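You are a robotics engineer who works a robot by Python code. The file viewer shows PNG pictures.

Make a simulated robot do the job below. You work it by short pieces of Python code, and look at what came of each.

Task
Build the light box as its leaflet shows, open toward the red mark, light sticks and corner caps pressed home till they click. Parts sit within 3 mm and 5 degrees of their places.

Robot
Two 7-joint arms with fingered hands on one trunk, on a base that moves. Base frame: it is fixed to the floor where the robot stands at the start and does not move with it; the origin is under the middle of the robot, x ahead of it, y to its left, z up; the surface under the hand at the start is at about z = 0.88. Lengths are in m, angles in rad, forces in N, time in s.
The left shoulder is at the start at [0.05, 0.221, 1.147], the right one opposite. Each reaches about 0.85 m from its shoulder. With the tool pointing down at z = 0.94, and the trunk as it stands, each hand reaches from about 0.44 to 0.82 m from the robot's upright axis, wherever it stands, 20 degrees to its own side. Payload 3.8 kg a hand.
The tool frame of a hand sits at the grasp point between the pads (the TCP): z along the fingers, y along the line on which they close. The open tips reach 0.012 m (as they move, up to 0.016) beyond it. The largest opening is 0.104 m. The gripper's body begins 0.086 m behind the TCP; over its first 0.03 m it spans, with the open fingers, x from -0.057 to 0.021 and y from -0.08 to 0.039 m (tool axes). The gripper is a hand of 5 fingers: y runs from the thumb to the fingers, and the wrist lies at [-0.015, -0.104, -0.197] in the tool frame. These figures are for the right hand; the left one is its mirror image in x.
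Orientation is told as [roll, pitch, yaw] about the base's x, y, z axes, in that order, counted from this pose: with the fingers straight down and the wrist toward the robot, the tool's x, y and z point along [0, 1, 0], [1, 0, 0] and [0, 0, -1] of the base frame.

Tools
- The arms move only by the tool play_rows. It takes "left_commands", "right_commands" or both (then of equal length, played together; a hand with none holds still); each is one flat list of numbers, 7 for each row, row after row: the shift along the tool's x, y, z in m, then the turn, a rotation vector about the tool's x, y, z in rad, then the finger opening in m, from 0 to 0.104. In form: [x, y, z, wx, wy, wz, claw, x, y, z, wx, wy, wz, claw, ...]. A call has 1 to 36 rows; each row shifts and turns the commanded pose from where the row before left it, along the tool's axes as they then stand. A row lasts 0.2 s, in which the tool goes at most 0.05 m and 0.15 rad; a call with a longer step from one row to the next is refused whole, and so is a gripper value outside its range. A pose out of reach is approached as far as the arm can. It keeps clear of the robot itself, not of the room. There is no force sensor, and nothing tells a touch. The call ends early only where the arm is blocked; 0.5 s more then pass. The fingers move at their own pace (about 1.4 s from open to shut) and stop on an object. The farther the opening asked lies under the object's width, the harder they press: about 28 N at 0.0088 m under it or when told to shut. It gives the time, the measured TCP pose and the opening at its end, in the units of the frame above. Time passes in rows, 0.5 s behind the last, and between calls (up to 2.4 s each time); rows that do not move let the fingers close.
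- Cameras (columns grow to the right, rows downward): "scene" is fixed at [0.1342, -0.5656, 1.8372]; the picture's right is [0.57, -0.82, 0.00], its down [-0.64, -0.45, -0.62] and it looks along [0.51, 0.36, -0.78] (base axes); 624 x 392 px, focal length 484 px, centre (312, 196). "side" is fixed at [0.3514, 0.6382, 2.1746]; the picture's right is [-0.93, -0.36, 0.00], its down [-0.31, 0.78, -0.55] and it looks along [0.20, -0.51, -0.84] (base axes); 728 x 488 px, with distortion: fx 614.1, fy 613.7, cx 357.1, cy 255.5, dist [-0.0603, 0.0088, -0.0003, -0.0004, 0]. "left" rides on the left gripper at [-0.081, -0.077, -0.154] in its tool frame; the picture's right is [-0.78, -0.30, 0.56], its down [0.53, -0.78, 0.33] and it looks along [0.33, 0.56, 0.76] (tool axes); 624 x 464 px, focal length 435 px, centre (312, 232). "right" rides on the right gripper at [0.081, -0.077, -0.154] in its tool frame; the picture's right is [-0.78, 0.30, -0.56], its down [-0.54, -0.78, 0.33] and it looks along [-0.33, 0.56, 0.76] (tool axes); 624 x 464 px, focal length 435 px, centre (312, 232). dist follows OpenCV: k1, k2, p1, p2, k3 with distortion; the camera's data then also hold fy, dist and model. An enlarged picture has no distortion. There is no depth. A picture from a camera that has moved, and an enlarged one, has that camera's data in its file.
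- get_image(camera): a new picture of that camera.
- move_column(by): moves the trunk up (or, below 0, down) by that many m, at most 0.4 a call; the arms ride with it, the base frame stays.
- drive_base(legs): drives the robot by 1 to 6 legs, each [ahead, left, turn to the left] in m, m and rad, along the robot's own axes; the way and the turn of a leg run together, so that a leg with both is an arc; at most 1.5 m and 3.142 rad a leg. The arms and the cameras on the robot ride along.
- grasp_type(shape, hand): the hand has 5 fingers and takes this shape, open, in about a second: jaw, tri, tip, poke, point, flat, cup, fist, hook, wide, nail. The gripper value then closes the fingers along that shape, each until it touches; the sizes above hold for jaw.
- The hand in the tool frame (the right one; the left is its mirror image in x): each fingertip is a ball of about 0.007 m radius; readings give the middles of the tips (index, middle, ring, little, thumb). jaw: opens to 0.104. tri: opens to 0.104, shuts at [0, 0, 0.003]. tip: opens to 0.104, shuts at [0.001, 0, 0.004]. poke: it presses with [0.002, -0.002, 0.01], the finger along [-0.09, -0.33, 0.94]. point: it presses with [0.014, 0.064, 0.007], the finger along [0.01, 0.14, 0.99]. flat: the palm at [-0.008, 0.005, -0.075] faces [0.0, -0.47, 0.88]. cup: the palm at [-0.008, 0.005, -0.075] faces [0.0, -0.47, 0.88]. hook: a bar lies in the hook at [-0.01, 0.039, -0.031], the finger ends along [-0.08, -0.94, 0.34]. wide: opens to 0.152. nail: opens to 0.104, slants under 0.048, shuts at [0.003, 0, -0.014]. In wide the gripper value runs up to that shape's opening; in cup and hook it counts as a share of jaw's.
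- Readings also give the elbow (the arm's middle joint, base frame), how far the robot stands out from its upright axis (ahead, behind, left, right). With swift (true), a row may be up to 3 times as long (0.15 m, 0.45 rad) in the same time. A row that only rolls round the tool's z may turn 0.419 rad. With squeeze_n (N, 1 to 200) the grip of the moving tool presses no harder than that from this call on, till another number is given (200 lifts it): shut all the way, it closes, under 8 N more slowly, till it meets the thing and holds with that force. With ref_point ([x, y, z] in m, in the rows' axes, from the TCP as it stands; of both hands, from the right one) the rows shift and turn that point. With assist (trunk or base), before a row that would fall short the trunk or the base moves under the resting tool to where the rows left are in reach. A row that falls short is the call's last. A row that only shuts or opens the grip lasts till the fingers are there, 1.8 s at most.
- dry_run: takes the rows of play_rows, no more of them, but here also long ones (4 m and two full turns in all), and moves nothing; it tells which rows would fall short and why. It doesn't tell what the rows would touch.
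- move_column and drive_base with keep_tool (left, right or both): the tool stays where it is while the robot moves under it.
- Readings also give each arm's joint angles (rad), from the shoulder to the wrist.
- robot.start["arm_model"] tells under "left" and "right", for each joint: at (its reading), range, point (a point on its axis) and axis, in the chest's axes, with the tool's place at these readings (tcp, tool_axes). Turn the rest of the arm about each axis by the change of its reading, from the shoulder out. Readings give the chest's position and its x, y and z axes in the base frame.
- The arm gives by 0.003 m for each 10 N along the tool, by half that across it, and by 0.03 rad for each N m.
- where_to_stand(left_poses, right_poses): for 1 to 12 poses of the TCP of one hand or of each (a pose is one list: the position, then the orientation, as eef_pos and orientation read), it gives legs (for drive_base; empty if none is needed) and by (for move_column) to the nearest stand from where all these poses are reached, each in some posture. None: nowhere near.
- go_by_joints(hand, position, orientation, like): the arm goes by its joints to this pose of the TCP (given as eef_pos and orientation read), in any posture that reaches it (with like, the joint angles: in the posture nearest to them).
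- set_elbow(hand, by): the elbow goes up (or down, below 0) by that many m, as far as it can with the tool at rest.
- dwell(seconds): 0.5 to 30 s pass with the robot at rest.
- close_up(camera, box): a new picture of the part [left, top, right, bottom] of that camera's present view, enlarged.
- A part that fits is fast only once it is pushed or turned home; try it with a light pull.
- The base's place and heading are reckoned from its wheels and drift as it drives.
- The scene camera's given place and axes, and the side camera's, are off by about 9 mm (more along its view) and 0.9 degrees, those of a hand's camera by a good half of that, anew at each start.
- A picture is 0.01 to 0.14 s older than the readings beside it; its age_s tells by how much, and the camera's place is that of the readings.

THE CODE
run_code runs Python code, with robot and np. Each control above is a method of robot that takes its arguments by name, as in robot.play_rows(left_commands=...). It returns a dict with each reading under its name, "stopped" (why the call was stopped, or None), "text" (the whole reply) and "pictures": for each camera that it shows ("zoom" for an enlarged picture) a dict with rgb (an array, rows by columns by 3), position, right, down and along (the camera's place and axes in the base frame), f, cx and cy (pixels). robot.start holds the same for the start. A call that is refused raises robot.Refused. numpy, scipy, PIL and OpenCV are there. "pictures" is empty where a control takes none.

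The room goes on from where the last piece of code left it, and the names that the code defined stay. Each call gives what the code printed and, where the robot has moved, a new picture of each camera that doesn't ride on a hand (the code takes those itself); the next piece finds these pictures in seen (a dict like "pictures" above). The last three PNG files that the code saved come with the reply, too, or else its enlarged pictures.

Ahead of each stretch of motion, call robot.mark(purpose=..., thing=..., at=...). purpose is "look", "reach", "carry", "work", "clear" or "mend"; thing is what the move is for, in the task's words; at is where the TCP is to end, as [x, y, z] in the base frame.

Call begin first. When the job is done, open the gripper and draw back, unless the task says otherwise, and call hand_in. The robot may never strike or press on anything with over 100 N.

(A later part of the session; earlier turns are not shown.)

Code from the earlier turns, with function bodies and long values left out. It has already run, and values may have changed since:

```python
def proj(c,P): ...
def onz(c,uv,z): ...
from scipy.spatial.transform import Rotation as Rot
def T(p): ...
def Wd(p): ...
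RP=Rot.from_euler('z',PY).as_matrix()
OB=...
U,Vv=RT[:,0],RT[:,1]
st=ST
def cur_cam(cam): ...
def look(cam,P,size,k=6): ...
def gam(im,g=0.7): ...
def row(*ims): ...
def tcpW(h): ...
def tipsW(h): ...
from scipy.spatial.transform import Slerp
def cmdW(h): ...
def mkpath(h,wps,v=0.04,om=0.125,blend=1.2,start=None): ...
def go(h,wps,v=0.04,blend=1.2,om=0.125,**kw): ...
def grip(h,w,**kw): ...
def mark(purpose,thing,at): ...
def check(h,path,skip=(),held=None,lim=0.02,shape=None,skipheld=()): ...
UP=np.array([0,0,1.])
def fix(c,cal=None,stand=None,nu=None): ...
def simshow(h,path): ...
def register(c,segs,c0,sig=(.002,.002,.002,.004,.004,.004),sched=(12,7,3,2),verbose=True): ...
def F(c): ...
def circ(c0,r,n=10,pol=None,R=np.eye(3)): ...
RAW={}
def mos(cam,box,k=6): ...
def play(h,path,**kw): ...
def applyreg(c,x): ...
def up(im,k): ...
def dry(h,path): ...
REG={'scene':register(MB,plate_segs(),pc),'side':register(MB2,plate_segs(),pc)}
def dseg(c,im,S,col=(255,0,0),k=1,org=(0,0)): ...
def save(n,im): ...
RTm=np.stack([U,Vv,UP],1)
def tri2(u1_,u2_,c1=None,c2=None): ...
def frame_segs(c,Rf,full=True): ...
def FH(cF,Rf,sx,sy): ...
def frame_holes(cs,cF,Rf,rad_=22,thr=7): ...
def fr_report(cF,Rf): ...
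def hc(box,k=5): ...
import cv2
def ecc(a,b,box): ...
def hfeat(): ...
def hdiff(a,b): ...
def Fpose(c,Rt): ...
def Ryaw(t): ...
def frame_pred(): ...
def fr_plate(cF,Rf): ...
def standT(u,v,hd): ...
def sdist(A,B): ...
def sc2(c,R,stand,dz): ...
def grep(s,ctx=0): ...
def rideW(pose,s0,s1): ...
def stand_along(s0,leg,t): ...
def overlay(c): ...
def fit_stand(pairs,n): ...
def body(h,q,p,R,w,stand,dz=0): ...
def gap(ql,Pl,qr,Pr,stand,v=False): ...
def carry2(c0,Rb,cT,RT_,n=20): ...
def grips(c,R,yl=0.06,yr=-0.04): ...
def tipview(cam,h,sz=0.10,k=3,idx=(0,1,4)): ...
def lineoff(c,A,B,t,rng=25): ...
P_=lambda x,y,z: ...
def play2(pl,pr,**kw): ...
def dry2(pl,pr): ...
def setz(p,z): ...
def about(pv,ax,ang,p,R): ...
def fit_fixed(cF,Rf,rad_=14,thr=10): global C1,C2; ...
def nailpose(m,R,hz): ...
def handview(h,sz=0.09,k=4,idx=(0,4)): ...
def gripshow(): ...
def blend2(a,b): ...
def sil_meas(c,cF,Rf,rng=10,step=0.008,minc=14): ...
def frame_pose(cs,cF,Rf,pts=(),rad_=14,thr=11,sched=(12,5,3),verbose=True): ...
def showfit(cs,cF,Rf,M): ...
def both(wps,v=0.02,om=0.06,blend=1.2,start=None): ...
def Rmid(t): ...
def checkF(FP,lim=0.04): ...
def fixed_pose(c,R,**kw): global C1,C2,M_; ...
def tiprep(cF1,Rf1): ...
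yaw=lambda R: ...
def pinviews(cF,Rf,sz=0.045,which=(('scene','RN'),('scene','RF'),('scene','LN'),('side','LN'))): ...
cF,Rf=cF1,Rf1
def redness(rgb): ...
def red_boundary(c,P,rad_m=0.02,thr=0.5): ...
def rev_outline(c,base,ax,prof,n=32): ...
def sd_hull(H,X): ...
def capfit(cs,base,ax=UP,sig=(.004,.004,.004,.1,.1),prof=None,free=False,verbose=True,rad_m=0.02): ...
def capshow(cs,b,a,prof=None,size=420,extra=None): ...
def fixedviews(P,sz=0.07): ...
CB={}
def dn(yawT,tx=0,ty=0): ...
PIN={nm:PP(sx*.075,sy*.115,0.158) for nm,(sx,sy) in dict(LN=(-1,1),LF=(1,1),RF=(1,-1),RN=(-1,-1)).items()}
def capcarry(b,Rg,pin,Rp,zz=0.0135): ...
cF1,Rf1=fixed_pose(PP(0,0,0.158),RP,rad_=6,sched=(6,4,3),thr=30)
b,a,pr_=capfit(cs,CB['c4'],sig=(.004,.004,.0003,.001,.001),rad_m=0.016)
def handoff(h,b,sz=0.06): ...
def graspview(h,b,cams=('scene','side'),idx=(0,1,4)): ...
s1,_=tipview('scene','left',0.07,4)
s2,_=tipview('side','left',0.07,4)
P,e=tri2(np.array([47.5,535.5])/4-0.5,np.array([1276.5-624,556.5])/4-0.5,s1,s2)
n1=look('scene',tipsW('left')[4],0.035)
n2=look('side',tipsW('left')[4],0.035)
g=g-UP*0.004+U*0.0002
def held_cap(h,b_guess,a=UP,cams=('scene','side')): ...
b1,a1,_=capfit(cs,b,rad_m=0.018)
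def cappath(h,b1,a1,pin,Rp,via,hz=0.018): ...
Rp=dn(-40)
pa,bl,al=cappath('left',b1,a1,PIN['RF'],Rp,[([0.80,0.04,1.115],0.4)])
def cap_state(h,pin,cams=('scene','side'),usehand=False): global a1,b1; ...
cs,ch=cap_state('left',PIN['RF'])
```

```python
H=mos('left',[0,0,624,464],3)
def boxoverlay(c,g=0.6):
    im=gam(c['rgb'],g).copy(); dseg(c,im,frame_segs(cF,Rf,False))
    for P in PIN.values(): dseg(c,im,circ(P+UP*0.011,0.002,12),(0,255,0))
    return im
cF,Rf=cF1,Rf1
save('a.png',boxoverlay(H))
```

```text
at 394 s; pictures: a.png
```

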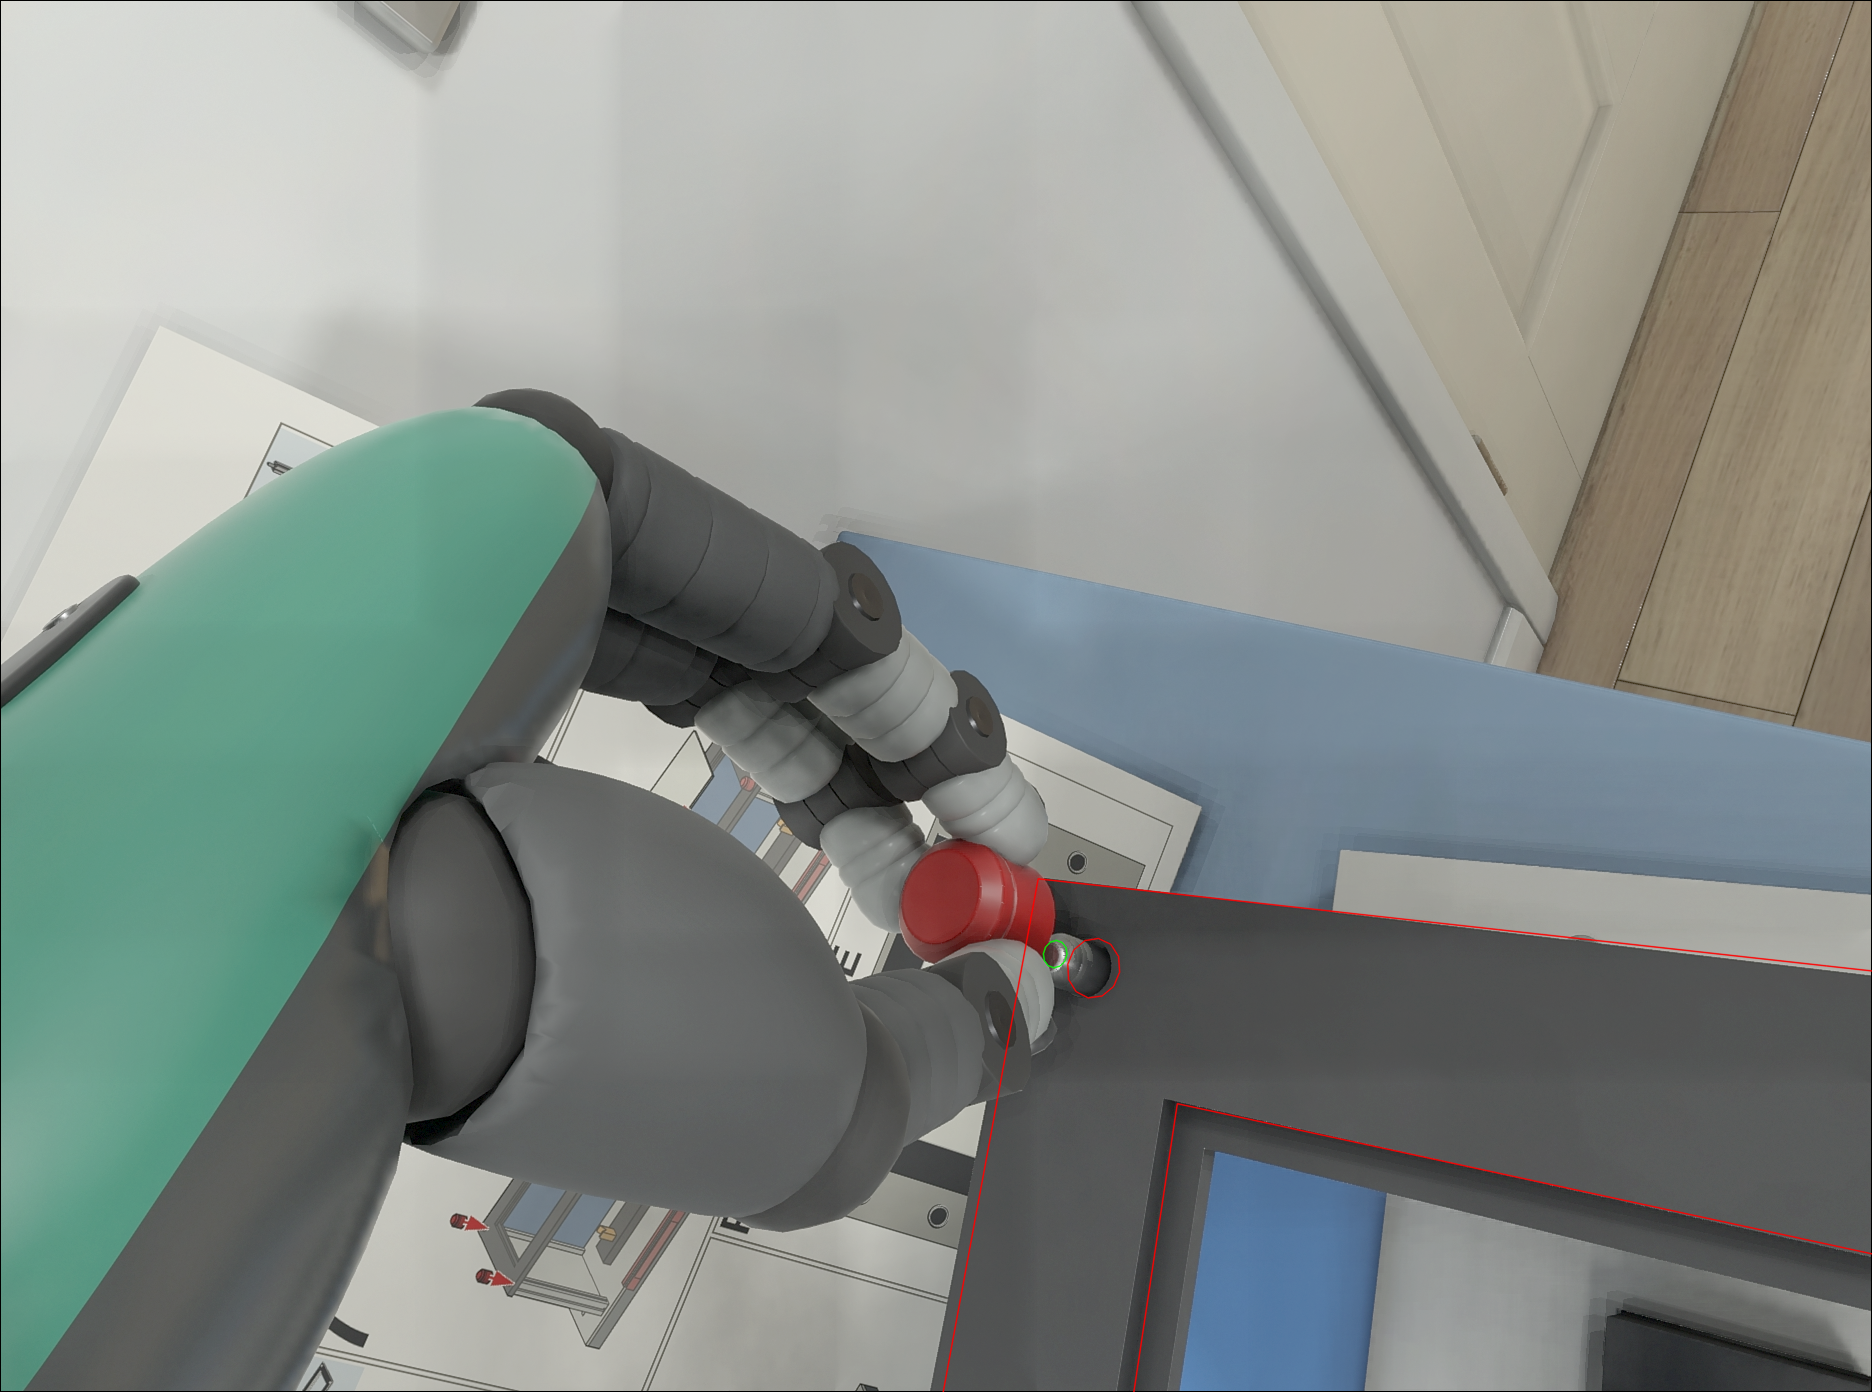

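```python
from matplotlib.path import Path as MPath
```

```text
Traceback (most recent call last):
  File "code253", line 1, in <module>
    from matplotlib.path import Path as MPath
ModuleNotFoundError: No module named 'matplotlib'
at 394 s; pictures: none, as the robot has not moved
```

```python
HPOLY={'left':np.array([(-5,225),(160,120),(300,170),(345,225),(358,300),(358,345),(345,375),(260,420),(138,390),(108,470),(-5,470)],np.float32)}
HPOLY['right']=HPOLY['left']*[-1,1]+[624,5]; HPOLY['right']=HPOLY['right'].astype(np.float32)
def visible(c,segs,step=0.01):
    f0=fix(cur_cam(c['cam'])); out=[]
    for A,B in [s[:2] for s in segs]:
        n=max(1,int(np.linalg.norm(B-A)/step))
        for i in range(n):
            a,b_=A+(B-A)*i/n,A+(B-A)*(i+1)/n
            if min((a-f0['position'])@f0['along'],(b_-f0['position'])@f0['along'])<0.05: continue
            u=proj(f0,np.array([a,b_]))
            if all(2<x<622 and 2<y<462 and cv2.pointPolygonTest(HPOLY[c['cam']],(float(x),float(y)),False)<0 for x,y in u): out.append((a,b_))
    return out
def frame_edges(campos):
    P_=lambda x,y,z:cF+Rf@np.array([x,y,z]); cam=(campos-cF)@Rf; S=[]
    for s in(1,-1):
        S.append((P_(s*.0877,-.126,-.008 if cam[0]*s>.0877 else 0),P_(s*.0877,.126,-.008 if cam[0]*s>.0877 else 0)))
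        S.append((P_(-.086,s*.1277,-.008 if cam[1]*s>.1277 else 0),P_(.086,s*.1277,-.008 if cam[1]*s>.1277 else 0)))
        S.append((P_(s*.058,-.096,0),P_(s*.058,.096,0))); S.append((P_(-.056,s*.098,0),P_(.056,s*.098,0)))
        if cam[0]*s<.0525: S.append((P_(s*.0525,-.09,-.008),P_(s*.0525,.09,-.008)))
        if cam[1]*s<.0925: S.append((P_(-.05,s*.0925,-.008),P_(.05,s*.0925,-.008)))
    return S
def reg_hand(H,pin,sched=(16,9,5,3)):
    S=visible(H,frame_edges(fix(H)['position'])); x=register(H,S,pin,sig=(.003,.003,.003,.005,.005,.005),sched=sched); return S
S=reg_hand(H,PIN['RF']); im=boxoverlay(H); dseg(H,im,S,(255,255,0))
b1,a1,_=capfit([cs[0],H],b1,a1,rad_m=0.018); print('cap base - pin foot',(RP.T@(b1-PIN['RF'])*1000).round(2),np.degrees((RP.T@a1)[:2]).round(1))
save('a.png',im[700:,850:]); ex=circ(PIN['RF']+UP*0.011,0.002,12)+circ(PIN['RF'],0.004,12); save('b.png',capshow([cs[0],H],b1,a1,size=600,extra=ex))
```

```text
fit [ 2.61 -0.68 -1.26] [-0.08  0.03 -0.4 ] sd [0.08 0.04 0.18 0.2  0.14 0.03] [(351, 0.08)]
cap fit move [ 0.75 -0.09 -1.04] tilt [-1.1  0.9] sd [0.39 0.16 0.59 2.69 1.73] 
cap base - pin foot [ 3.95 -2.85 17.86] [-1.1  0.8]
at 394 s; pictures: a.png, b.png
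```

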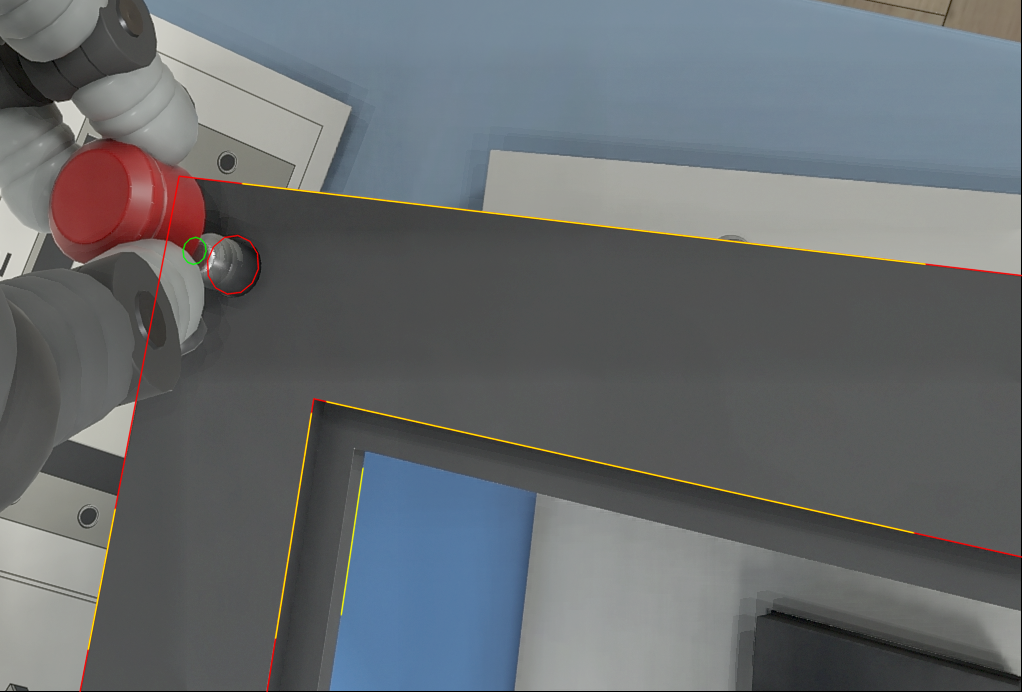

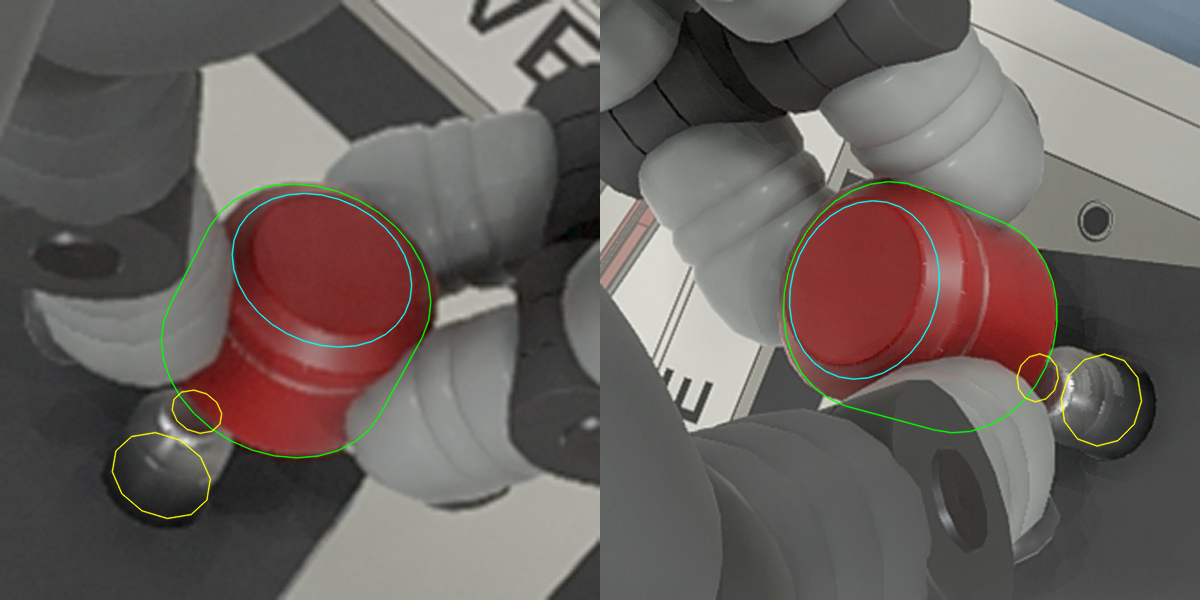

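```python
CAP=[(0,0.009),(0.0125,0.009),(0.015,0.0063)]
def anchor(c,P,uv):
    f=F(c); d0=P-f['position']; d0/=np.linalg.norm(d0); d1=onz(f,np.array(uv,float),P[2])-f['position']; d1/=np.linalg.norm(d1)
    M=Rot.align_vectors([d0],[d1])[0].as_matrix()
    for a_ in('right','down','along'): f[a_]=M@f[a_]
    c['_f']=f
anchor(H,FH(cF,Rf,1,-1),(1087.5,966))
b1,a1,_=capfit([cs[0],H],b1,a1,rad_m=0.018); d=RP.T@(b1-PIN['RF']); print((d*1000).round(2),np.degrees((RP.T@a1)[:2]).round(1))
p,R=cmdW('left'); bl=R.T@(b1-p); al=R.T@a1; print('tilt in tool',np.degrees(al[:2]).round(1))
go('left',[(p+PIN['RF']+UP*0.0135-b1,None,None,0.003)],blend=0.6)
def cap_state(h,pin,cams=('scene',),hand=True,sx=None):
    global b1,a1,H
    p,R=cmdW(h); bg=p+R@bl; ag=R@al; cs=[]
    for cam in cams: c=look(cam,bg+UP*0.003,0.07); applyreg(c,REG[cam]); cs.append(c)
    H=mos(h,[0,0,624,464],3)
    if hand:
        reg_hand(H,pin); cs.append(H)
    b1,a1,_=capfit(cs,bg,ag,sig=(.002,.002,.001,.03,.03),rad_m=0.018); print('cap base - pin foot (plate axes, mm)',(RP.T@(b1-pin)*1000).round(2),'tilt',np.degrees((RP.T@a1)[:2]).round(1))
    ex=circ(pin+UP*0.0105,0.002,12)+circ(pin,0.004,12)
    save('a.png',capshow(cs if hand else cs+[H],b1,a1,size=600,extra=ex)); return cs
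cs=cap_state('left',PIN['RF'])
```

```text
cap fit move [-4.64 -0.06  7.47] tilt [-1.7  3.5] sd [0.95 0.15 1.37 3.2  2.04] 
[-0.53 -3.74 25.35] [-2.1  3.3]
tilt in tool [ 0.1 -3.9]
t 395.4 cmdT [ 0.8087 -0.296   1.0791] meas-cmd [1.6 0.9 5.7] [-0.41 -0.26  0.56] w 0.01 q [ 1.68  0.2  -1.7   0.94  1.4  -0.93  0.51] elbowT [0.54 0.07 1.29]
fit [ 1.93  0.61 -0.89] [-0.03  0.08 -0.33] sd [0.08 0.04 0.16 0.18 0.14 0.03] [(381, 0.15)]
cap fit move [ 0.96 -0.93  1.39] tilt [-1.8  3.1] sd [0.51 0.15 0.72 1.61 1.48] 
cap base - pin foot (plate axes, mm) [ 1.06 -0.77 14.89] tilt [-2.2  2.9]
at 395 s; pictures: scene, side, a.png
```

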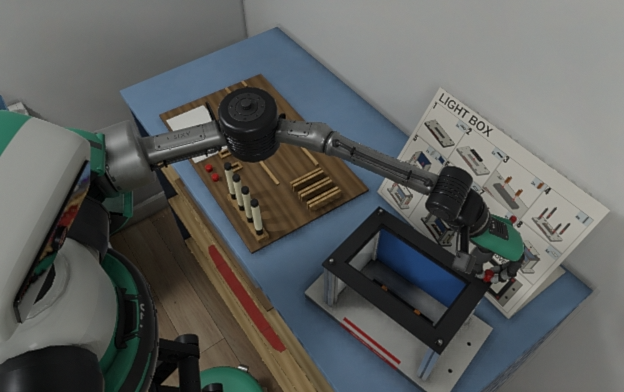

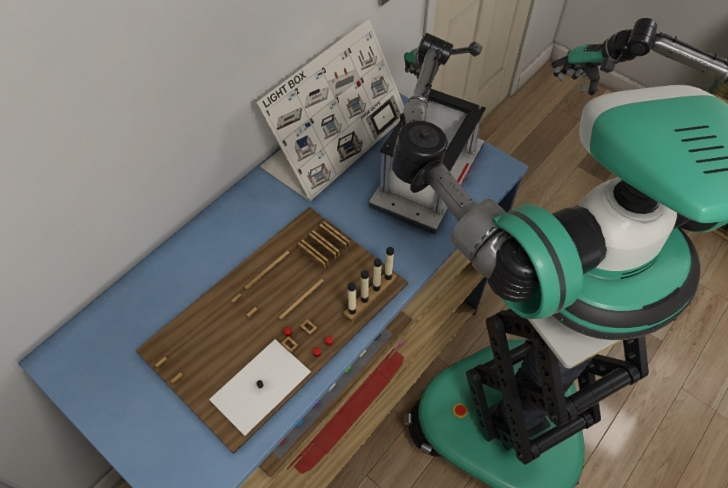

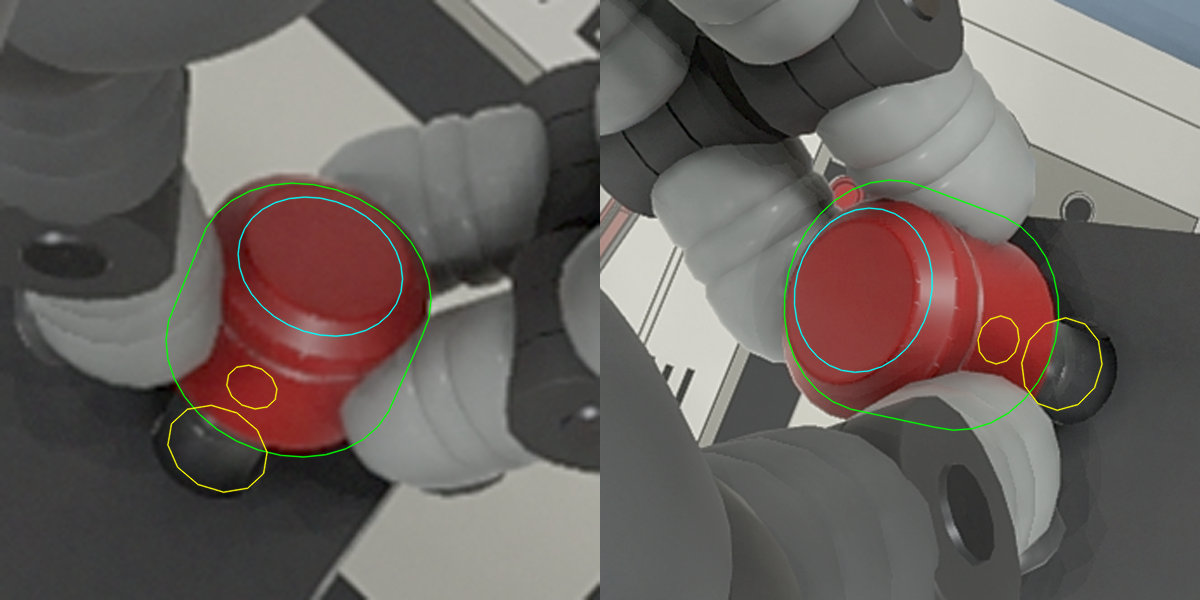

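```python
mark('mend','first corner cap',cmdW('left')[0])
p,R=cmdW('left')
go('left',[(p+UP*0.0065,None,None,0.004),(p+UP*0.0065+RP@[-0.0043,0.0005,0],None,None,0.003)],blend=0.5)
def red_boundary(c,P,rad_m=0.02,thr=0.5):
    f=F(c); u=proj(f,P)[0]; z=(P-f['position'])@f['along']; rp=rad_m*f['f']/z; s=f['f']/z/1000
    m=(cv2.GaussianBlur(redness(c['rgb']),(0,0),0.8)>thr).astype(np.uint8)
    yy,xx=np.mgrid[:m.shape[0],:m.shape[1]]; m[(xx-u[0])**2+(yy-u[1])**2>rp**2]=0
    k=max(3,int(1.2*s)|1); m=cv2.morphologyEx(m,cv2.MORPH_CLOSE,np.ones((3,3),np.uint8)); m=cv2.morphologyEx(m,cv2.MORPH_OPEN,cv2.getStructuringElement(cv2.MORPH_ELLIPSE,(k,k)))
    cs,_=cv2.findContours(m,cv2.RETR_EXTERNAL,cv2.CHAIN_APPROX_NONE); cs=[a[:,0] for a in cs if cv2.contourArea(a)>25*s*s]
    return (np.vstack(cs).astype(float) if cs else np.zeros((0,2))),s
def cap_views(h,pin,zb,cams=('scene',)):
    """each camera on its own, the cap's height given"""
    global H,b1,a1
    p,R=cmdW(h); o=[]; L=[]; H=mos(h,[0,0,624,464],3); reg_hand(H,pin); cs=[]
    for cam in cams: c=look(cam,pin+UP*0.016,0.07); applyreg(c,REG[cam]); cs.append(c)
    ex=circ(pin+UP*0.0103,0.002,12)+circ(pin,0.004,12)
    for c in cs+[H]:
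        b_,a_,_=capfit([c],pin+UP*zb,UP,sig=(.004,.004,.0001,.04,.04),rad_m=0.02,verbose=False); o.append((b_,a_))
        print(c['cam'],(RP.T@(b_-pin)*1000).round(2),'tilt',np.degrees((RP.T@a_)[:2]).round(1)); L.append(capshow([c],b_,a_,size=560,extra=ex))
    save('a.png',row(*L)); return o
zb=st['left_eef_pos'][2]-0.0085-PIN['RF'][2]; print(zb,RAW['left'][0])
o=cap_views('left',PIN['RF'],cmdW('left')[0][2]+RAW['left'][0][2]/1000-0.0087-PIN['RF'][2])
```

```text
t 396.9 cmdT [ 0.8044 -0.2966  1.0856] meas-cmd [2.  1.4 2.4] [-0.16 -0.19  0.47] w 0.0097 q [ 1.72  0.21 -1.75  0.98  1.43 -0.92  0.53] elbowT [0.55 0.07 1.3 ]
0.011716783290848465 [1.9617 1.3795 2.4314]
fit [ 0.85 -0.74 -3.08] [-0.06  0.04 -0.38] sd [0.1  0.04 0.19 0.17 0.14 0.03] [(398, 0.15)]
scene [ 0.04  1.64 13.22] tilt [-0.4  0.7]
left [-0.33  1.95 13.23] tilt [0.2 1.1]
at 397 s; pictures: scene, side, a.png
```

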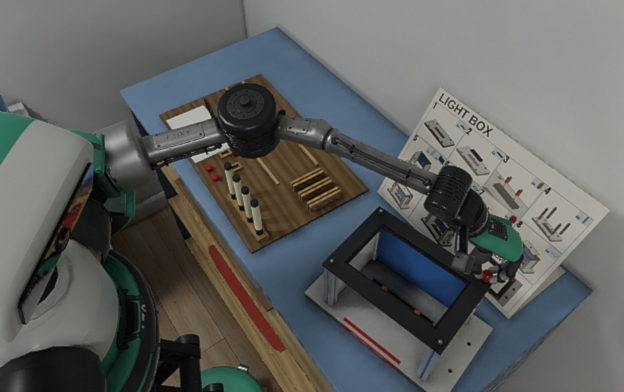

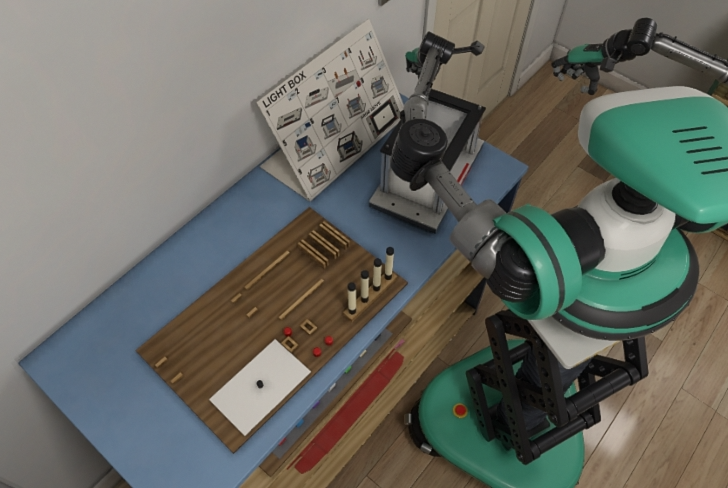

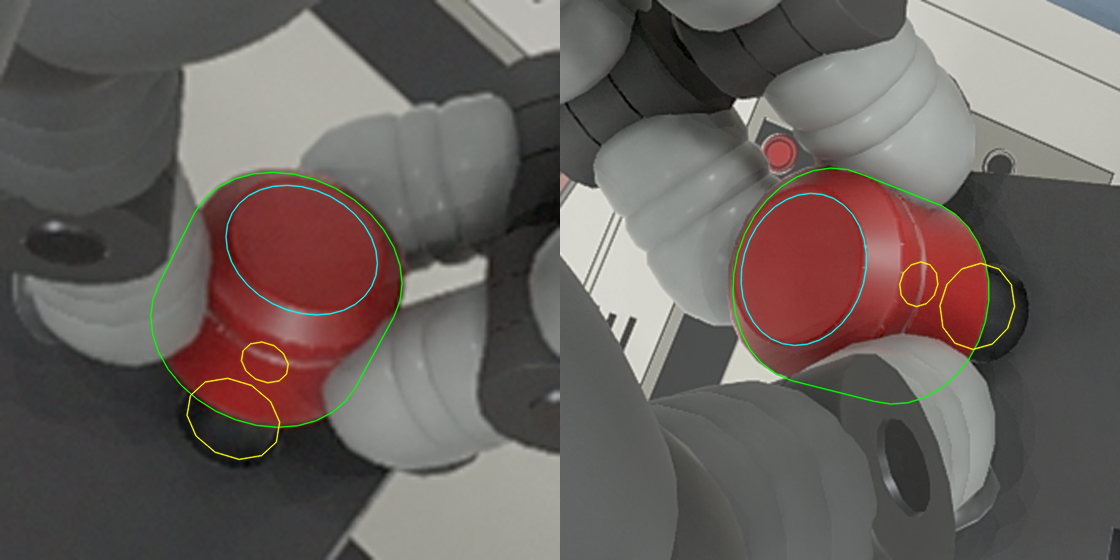

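```python
mark('work','first corner cap',cmdW('left')[0]-UP*0.014)
p,R=cmdW('left'); p1=p+RP@[-0.0001,-0.0017,0]
go('left',[(p1-UP*0.001,None,None,0.002),(p1-UP*0.0075,None,None,0.0025)],blend=0.5)
def zb_now(h,pin,k=0.0087): return cmdW(h)[0][2]+RAW[h][0][2]/1000-k-pin[2]
o=cap_views('left',PIN['RF'],zb_now('left',PIN['RF']))
```

```text
t 398.1 cmdT [ 0.8048 -0.2983  1.0781] meas-cmd [2.7 1.  2. ] [-0.12 -0.27  0.45] w 0.0097 q [ 1.7   0.2  -1.75  0.96  1.43 -0.92  0.53] elbowT [0.54 0.07 1.29]
fit [ 3.12 -0.23 -2.44] [-0.02  0.   -0.41] sd [0.09 0.04 0.18 0.19 0.15 0.03] [(373, 0.15)]
scene [ 0.3  -0.15  5.33] tilt [-0.5  1.1]
left [0.16 0.   5.34] tilt [0.3 1.4]
at 398 s; pictures: scene, side, a.png
```

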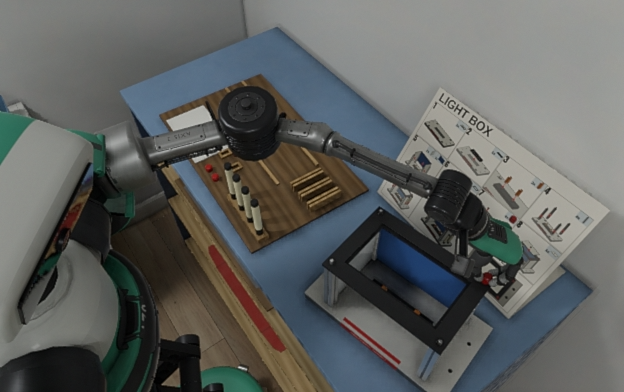

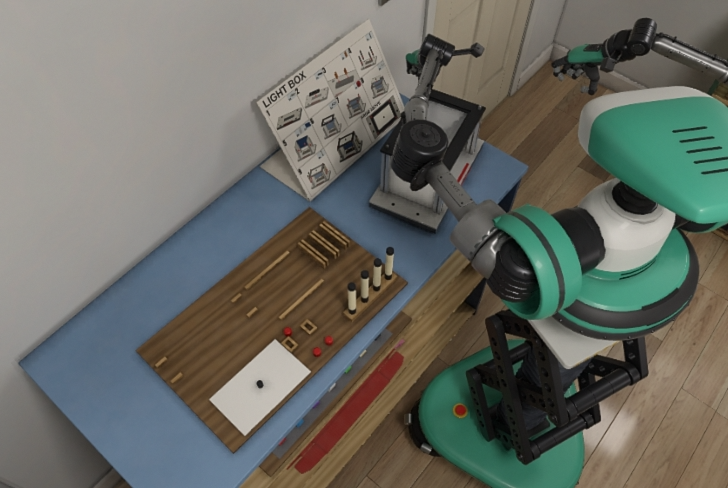

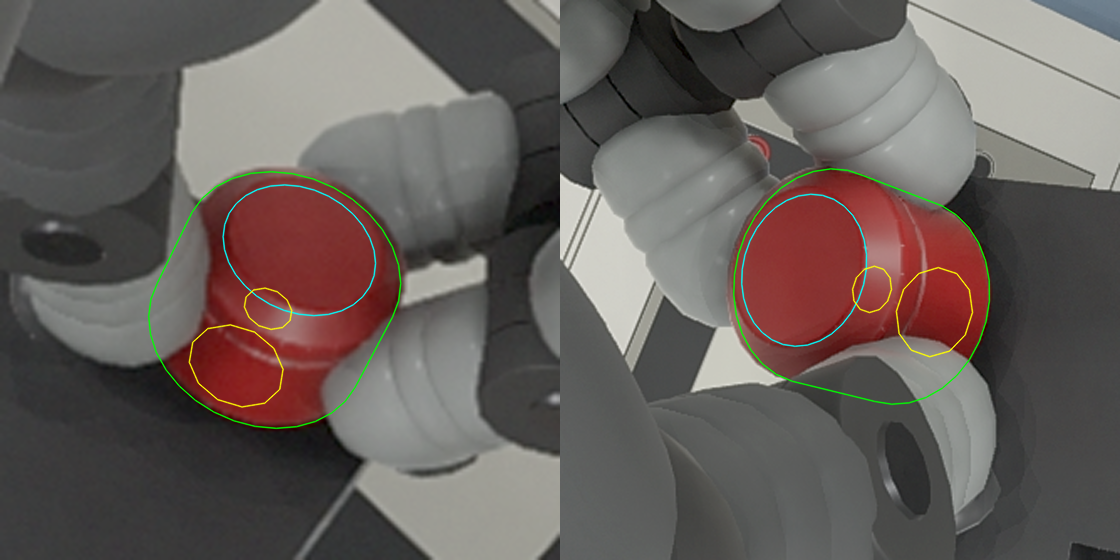

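```python
p,R=cmdW('left'); pz0=p.copy()
go('left',[(p-UP*0.0103,None,None,0.0025)],blend=0.5)
def cap_z(h,pin,z0=0.001,cams=('scene',),hand=True):
    """the cap on its pin: height from each camera"""
    global H
    cs=[]; L=[]
    for cam in cams: c=look(cam,pin+UP*0.008,0.07); applyreg(c,REG[cam]); cs.append(c)
    if hand: H=mos(h,[0,0,624,464],3); reg_hand(H,pin); cs.append(H)
    for c in cs:
        b_,a_,_=capfit([c],pin+UP*z0,UP,sig=(.00005,.00005,.004,.03,.03),rad_m=0.02,verbose=False)
        print(c['cam'],(RP.T@(b_-pin)*1000).round(2),'tilt',np.degrees((RP.T@a_)[:2]).round(1)); im=capshow([c],b_,a_,size=560,extra=frame_segs(cF,Rf,False)[:8]); L.append(im)
    save('a.png',row(*L))
cap_z('left',PIN['RF']); print(st['left_fingertips'])
```

```text
t 399.4 cmdT [ 0.8048 -0.2983  1.0678] meas-cmd [0.4 1.2 7.7] [-0.26 -0.15  0.64] w 0.011 q [ 1.69  0.2  -1.75  0.96  1.42 -0.91  0.54] elbowT [0.55 0.07 1.29]
fit [ 1.13 -0.29 -1.21] [ 0.    0.1  -0.41] sd [0.09 0.04 0.17 0.18 0.14 0.03] [(401, 0.15)]
scene [-0.12 -0.1  -0.13] tilt [0.9 0.5]
left [ 0.02  0.06 -0.07] tilt [-0.2 -0.4]
[[-0.0098, 0.0122, 0.0027], [0.0105, 0.0124, 0.0032], [0.0251, -0.0039, -0.065], [0.0371, -0.0056, -0.0709], [-0.0003, -0.0109, 0.0028]]
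at 399 s; pictures: scene, side, a.png
```

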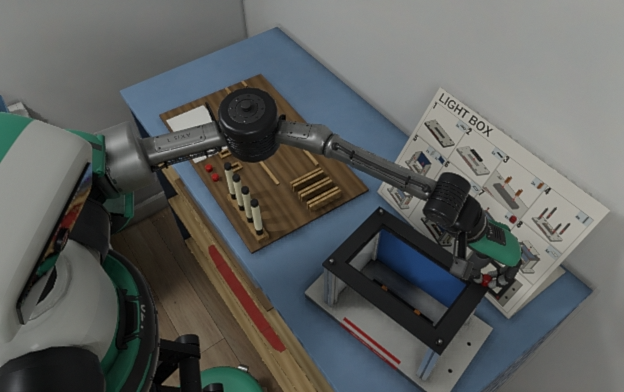

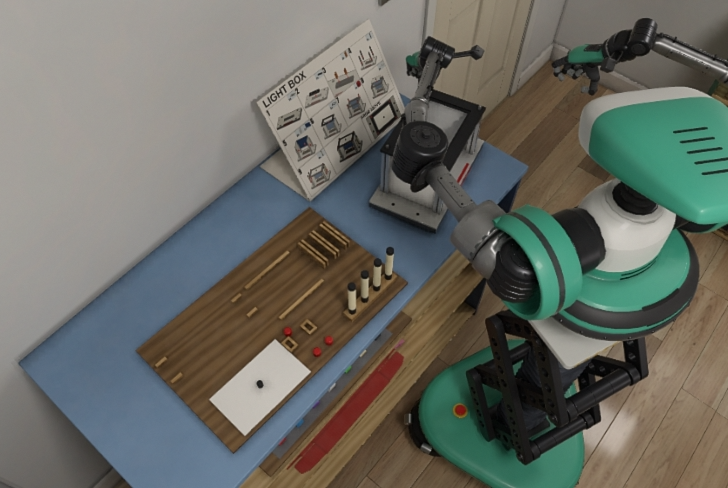

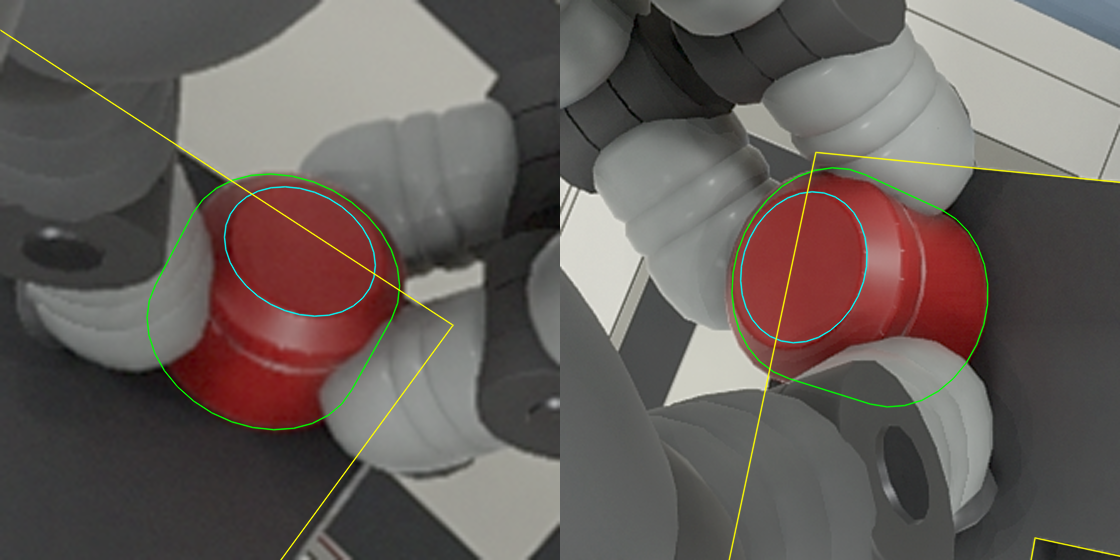

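```python
S0_=look('scene',PIN['RF'],0.09); applyreg(S0_,REG['scene'])
p,R=cmdW('left'); go('left',[(p+UP*0.0080,None,None,0.0025)],blend=0.5)
S1_=look('scene',PIN['RF'],0.09); applyreg(S1_,REG['scene'])
cap_z('left',PIN['RF'],hand=False); save('b.png',up(blend2(S0_,S1_),3))
```

```text
t 400.6 cmdT [ 0.8048 -0.2983  1.0758] meas-cmd [1.6 1.4 0.8] [ 0.06 -0.15  0.48] w 0.0105 q [ 1.7   0.2  -1.74  0.97  1.42 -0.92  0.54] elbowT [0.55 0.07 1.29]
scene [-0.01 -0.06 -0.2 ] tilt [0.1 0.4]
at 401 s; pictures: scene, side, a.png, b.png
```

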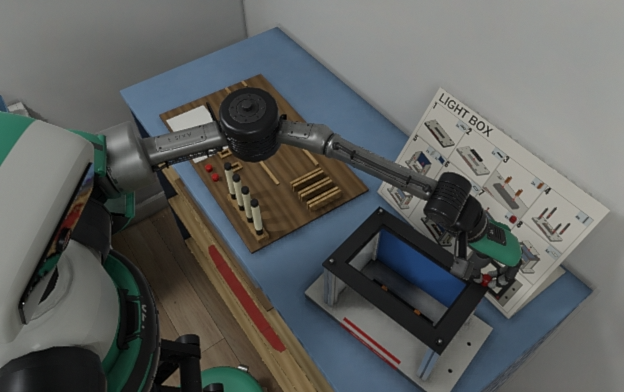

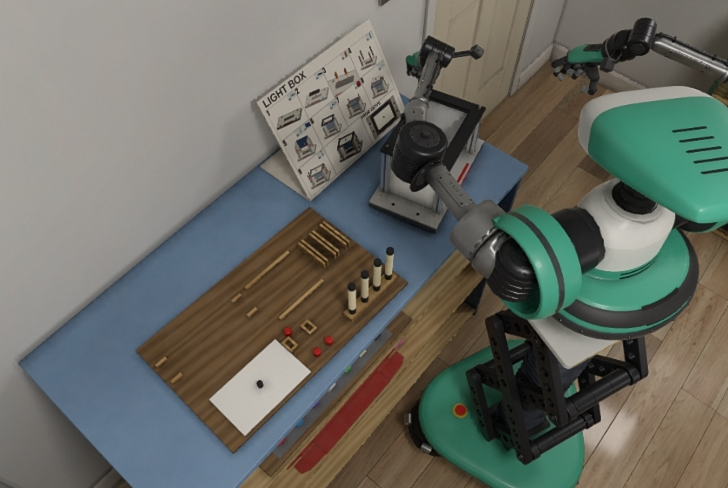

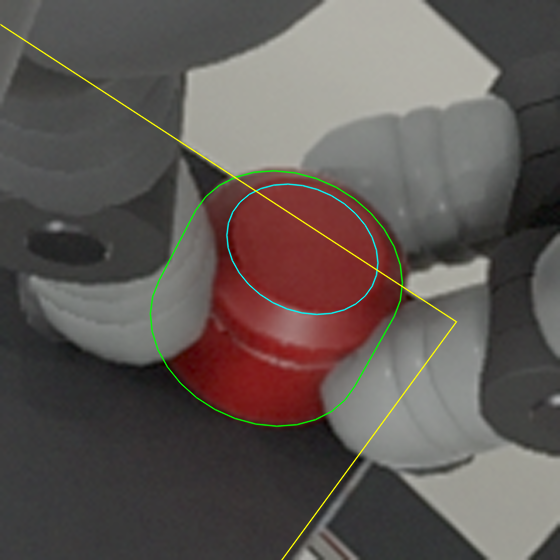

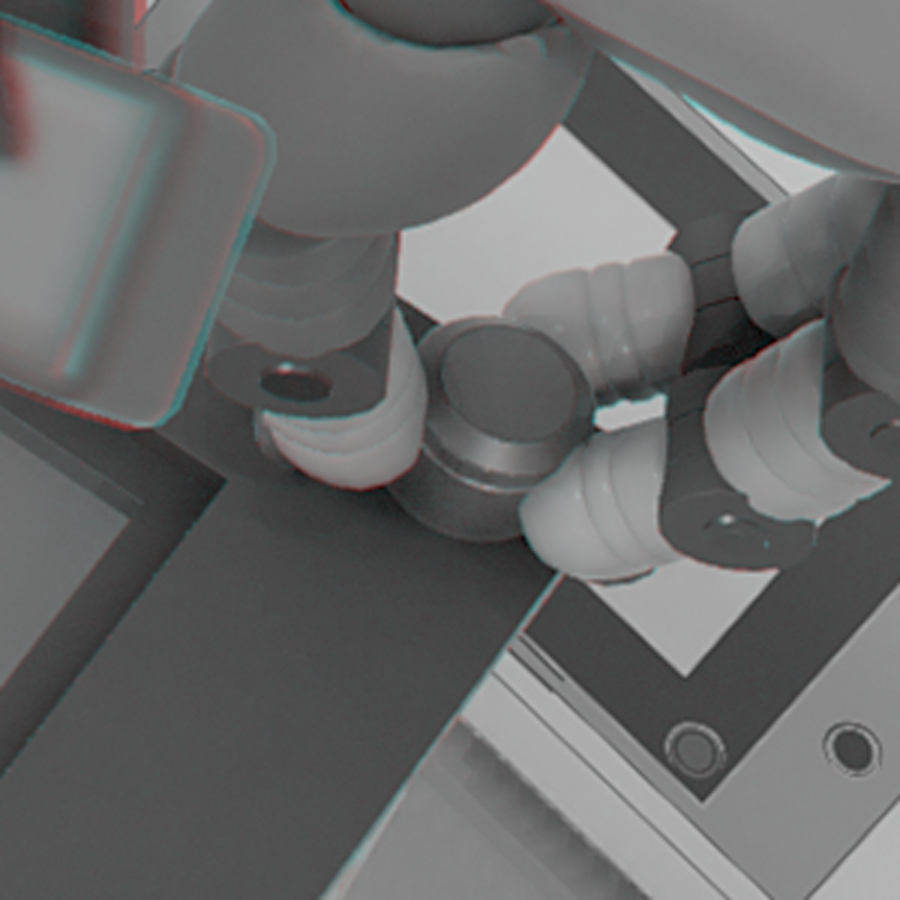

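```python
p,R=cmdW('left'); go('left',[(p+UP*0.002,None,None,0.002)],blend=0.3)
S2_=look('scene',PIN['RF'],0.09); applyreg(S2_,REG['scene'])
cap_z('left',PIN['RF'],hand=False); save('b.png',up(blend2(S1_,S2_),3)); print(st['left_fingertips'])
```

```text
t 401.5 cmdT [ 0.8048 -0.2983  1.0778] meas-cmd [1.9 1.  0.8] [-0.05 -0.2   0.52] w 0.0107 q [ 1.7   0.2  -1.74  0.96  1.42 -0.92  0.53] elbowT [0.55 0.07 1.3 ]
scene [ 0.11 -0.02  3.03] tilt [-0.9  0.2]
[[-0.0098, 0.0122, 0.0027], [0.0105, 0.0124, 0.0032], [0.0251, -0.0039, -0.065], [0.0371, -0.0056, -0.0709], [-0.0003, -0.0109, 0.0028]]
at 401 s; pictures: scene, side, a.png, b.png
```

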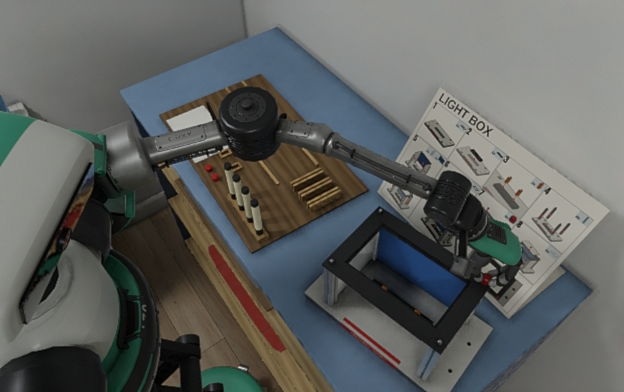

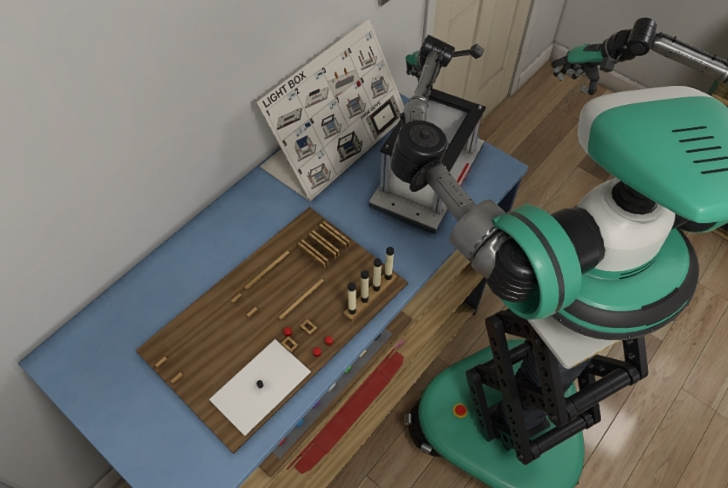

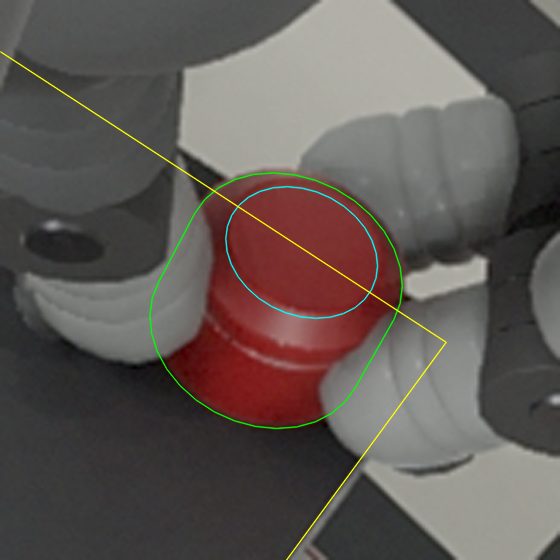

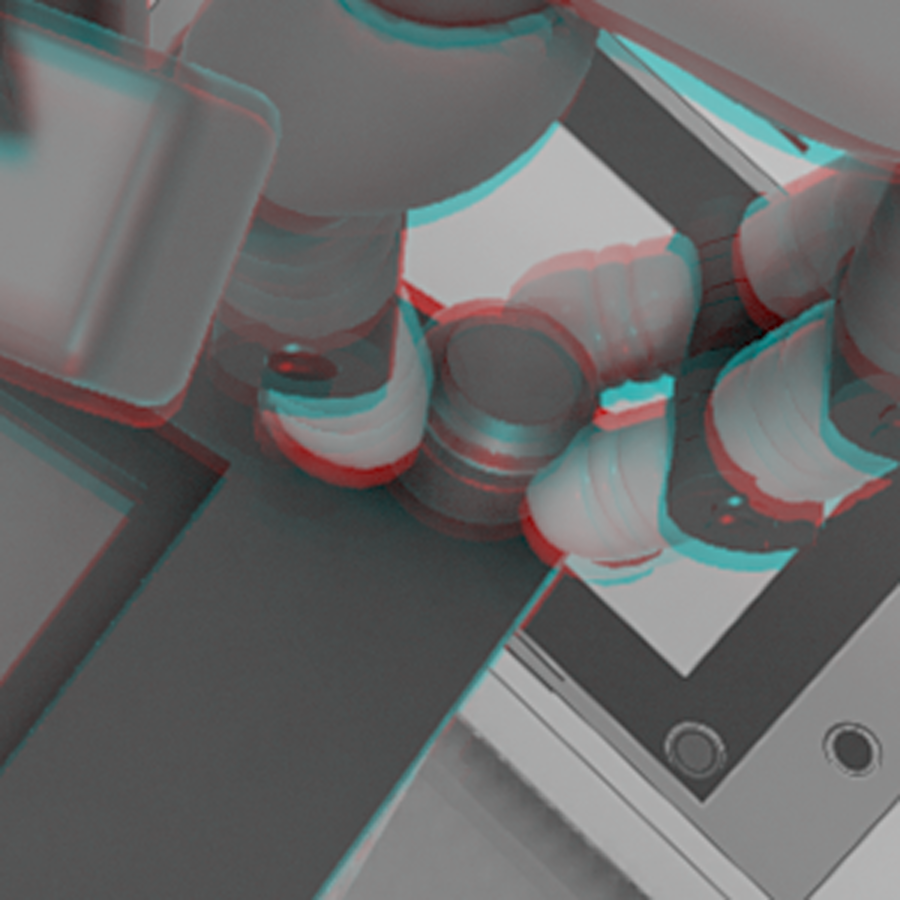

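```python
p,R=cmdW('left'); go('left',[(setz(p,1.0712),None,None,0.0025)],blend=0.4)
p,R=cmdW('left'); mark('clear','first corner cap',p+UP*0.035); grip('left',0.032)
OB.pop('c4',None); OB['capRF']=(PIN['RF']+UP*0.0075,RP,np.array([.009,.009,.0075]))
CAP0=[(0,0.009),(0.013,0.009),(0.015,0.007)]
Rg=dn(20); b=CB['c1']; g=b+UP*0.0095-Rg[:,1]*0.0014+U*0.002
mark('reach','second corner cap',g)
pa=mkpath('left',[(p+UP*0.035,None,None,0.014),(Wd([0.74,0.06,1.11]),dn(-5),None),(Wd([0.68,0.30,1.02]),Rg,None),(g+UP*0.05,Rg,None),(g+UP*0.022,Rg,None,0.014)],v=0.042)
check('left',pa,lim=0.03); simshow('left',pa); dry('left',pa)
```

```text
t 402.5 cmdT [ 0.8048 -0.2983  1.0712] meas-cmd [1.7 1.2 4.3] [-0.22 -0.17  0.49] w 0.0108 q [ 1.69  0.2  -1.74  0.97  1.41 -0.91  0.54] elbowT [0.54 0.07 1.29]
t 404.0 cmdT [ 0.8048 -0.2983  1.0712] meas-cmd [1.6 1.5 3.8] [-0.06 -0.15  0.54] w 0.0373 q [ 1.69  0.2  -1.74  0.97  1.41 -0.91  0.53] elbowT [0.55 0.07 1.3 ]
25 rows; near: {'frF': (-4.6, 0), 'frR': (-4.6, 0), 'PRF': (3.6, 0), 'capRF': (4.3, 0), 'pB': (11.0, 0), 'pR': (14.8, 0), 'PLF': (19.3, 8), 'c1': (11.2, 24), 'railN': (17.0, 24), 'h1': (19.2, 24), 'lid': (20.1, 24), 'tray': (21.2, 24), 'h2': (23.8, 24), 'table': (27.8, 24)}
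sim: err 0.0001 arm near {} end q [ 1.86  2.21 -2.17  2.05  0.74 -0.82  0.89] margins [0.97 0.34 0.39 0.28 1.42 0.75 1.89] elbow end [0.226 0.419 1.218]
25 rows: ['every row is in reach']
at 404 s; pictures: scene, side
```

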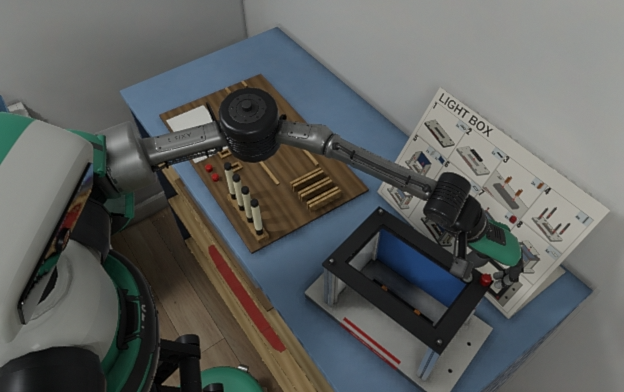

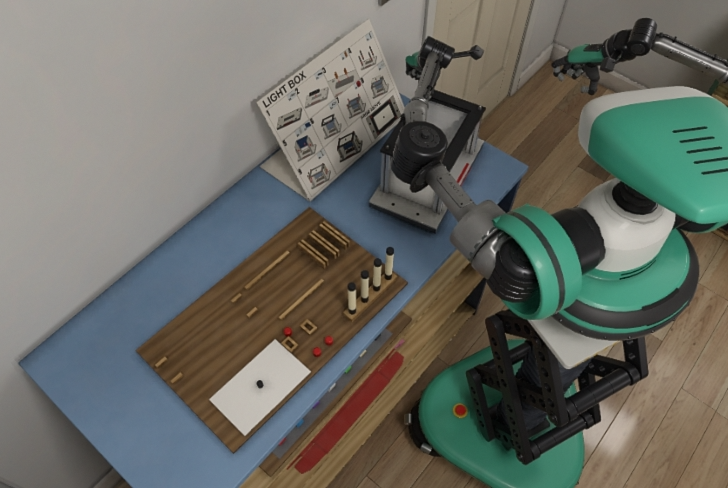

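```python
play('left',pa)
def capcheck(nm):
    cs=fixedviews(PIN[nm]+UP*0.007,0.06); b_,a_,_=capfit(cs,PIN[nm],verbose=False,rad_m=0.016); print(nm,'cap',(RP.T@(b_-PIN[nm])*1000).round(2),np.degrees((RP.T@a_)[:2]).round(1)); return capshow(cs,b_,a_,size=400,extra=frame_segs(cF,Rf,False)[:8])
save('b.png',capcheck('RF'))
def handcap(h,b):
    c=look(h,b+UP*0.007,0.07,5); b2,a2,_=capfit([c],b,sig=(.006,.006,.004,.001,.001),prof=CAP0,rad_m=0.017,verbose=False); p,R=tcpW(h)
    t=R.T@(b2-p); print('cap in tool frame',(t*1000).round(1)); return c,b2,t
c,b2,t=handcap('left',b); s1,i1=tipview('scene','left',0.08,4); s2,i2=tipview('side','left',0.08,4); save('a.png',row(i1,i2,capshow([c],b2,UP,CAP0)))
TGT=np.array([0.0012,0.0039,0.0144]); p,R=cmdW('left'); print('move needed (tray)',(RTm.T@R@(t-TGT)*1000).round(1),'nominal',(RTm.T@(g-p)*1000).round(1))
```

```text
t 409.3 cmdT [0.6384 0.3812 0.9236] meas-cmd [-1.5  1.4  1.1] [-0.5  -0.39  0.15] w 0.0315 q [ 1.84  2.22 -2.17  2.04  0.74 -0.8   0.89] elbowT [0.19 0.41 1.22]
RF cap [-0.11 -0.42  0.53] [1.  1.3]
cap in tool frame [-0.2  6.1 34.7]
scaled
move needed (tray) [  2.5  -0.6 -20.3] nominal [ -0.  -0. -22.]
at 409 s; pictures: scene, side, b.png, a.png
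```

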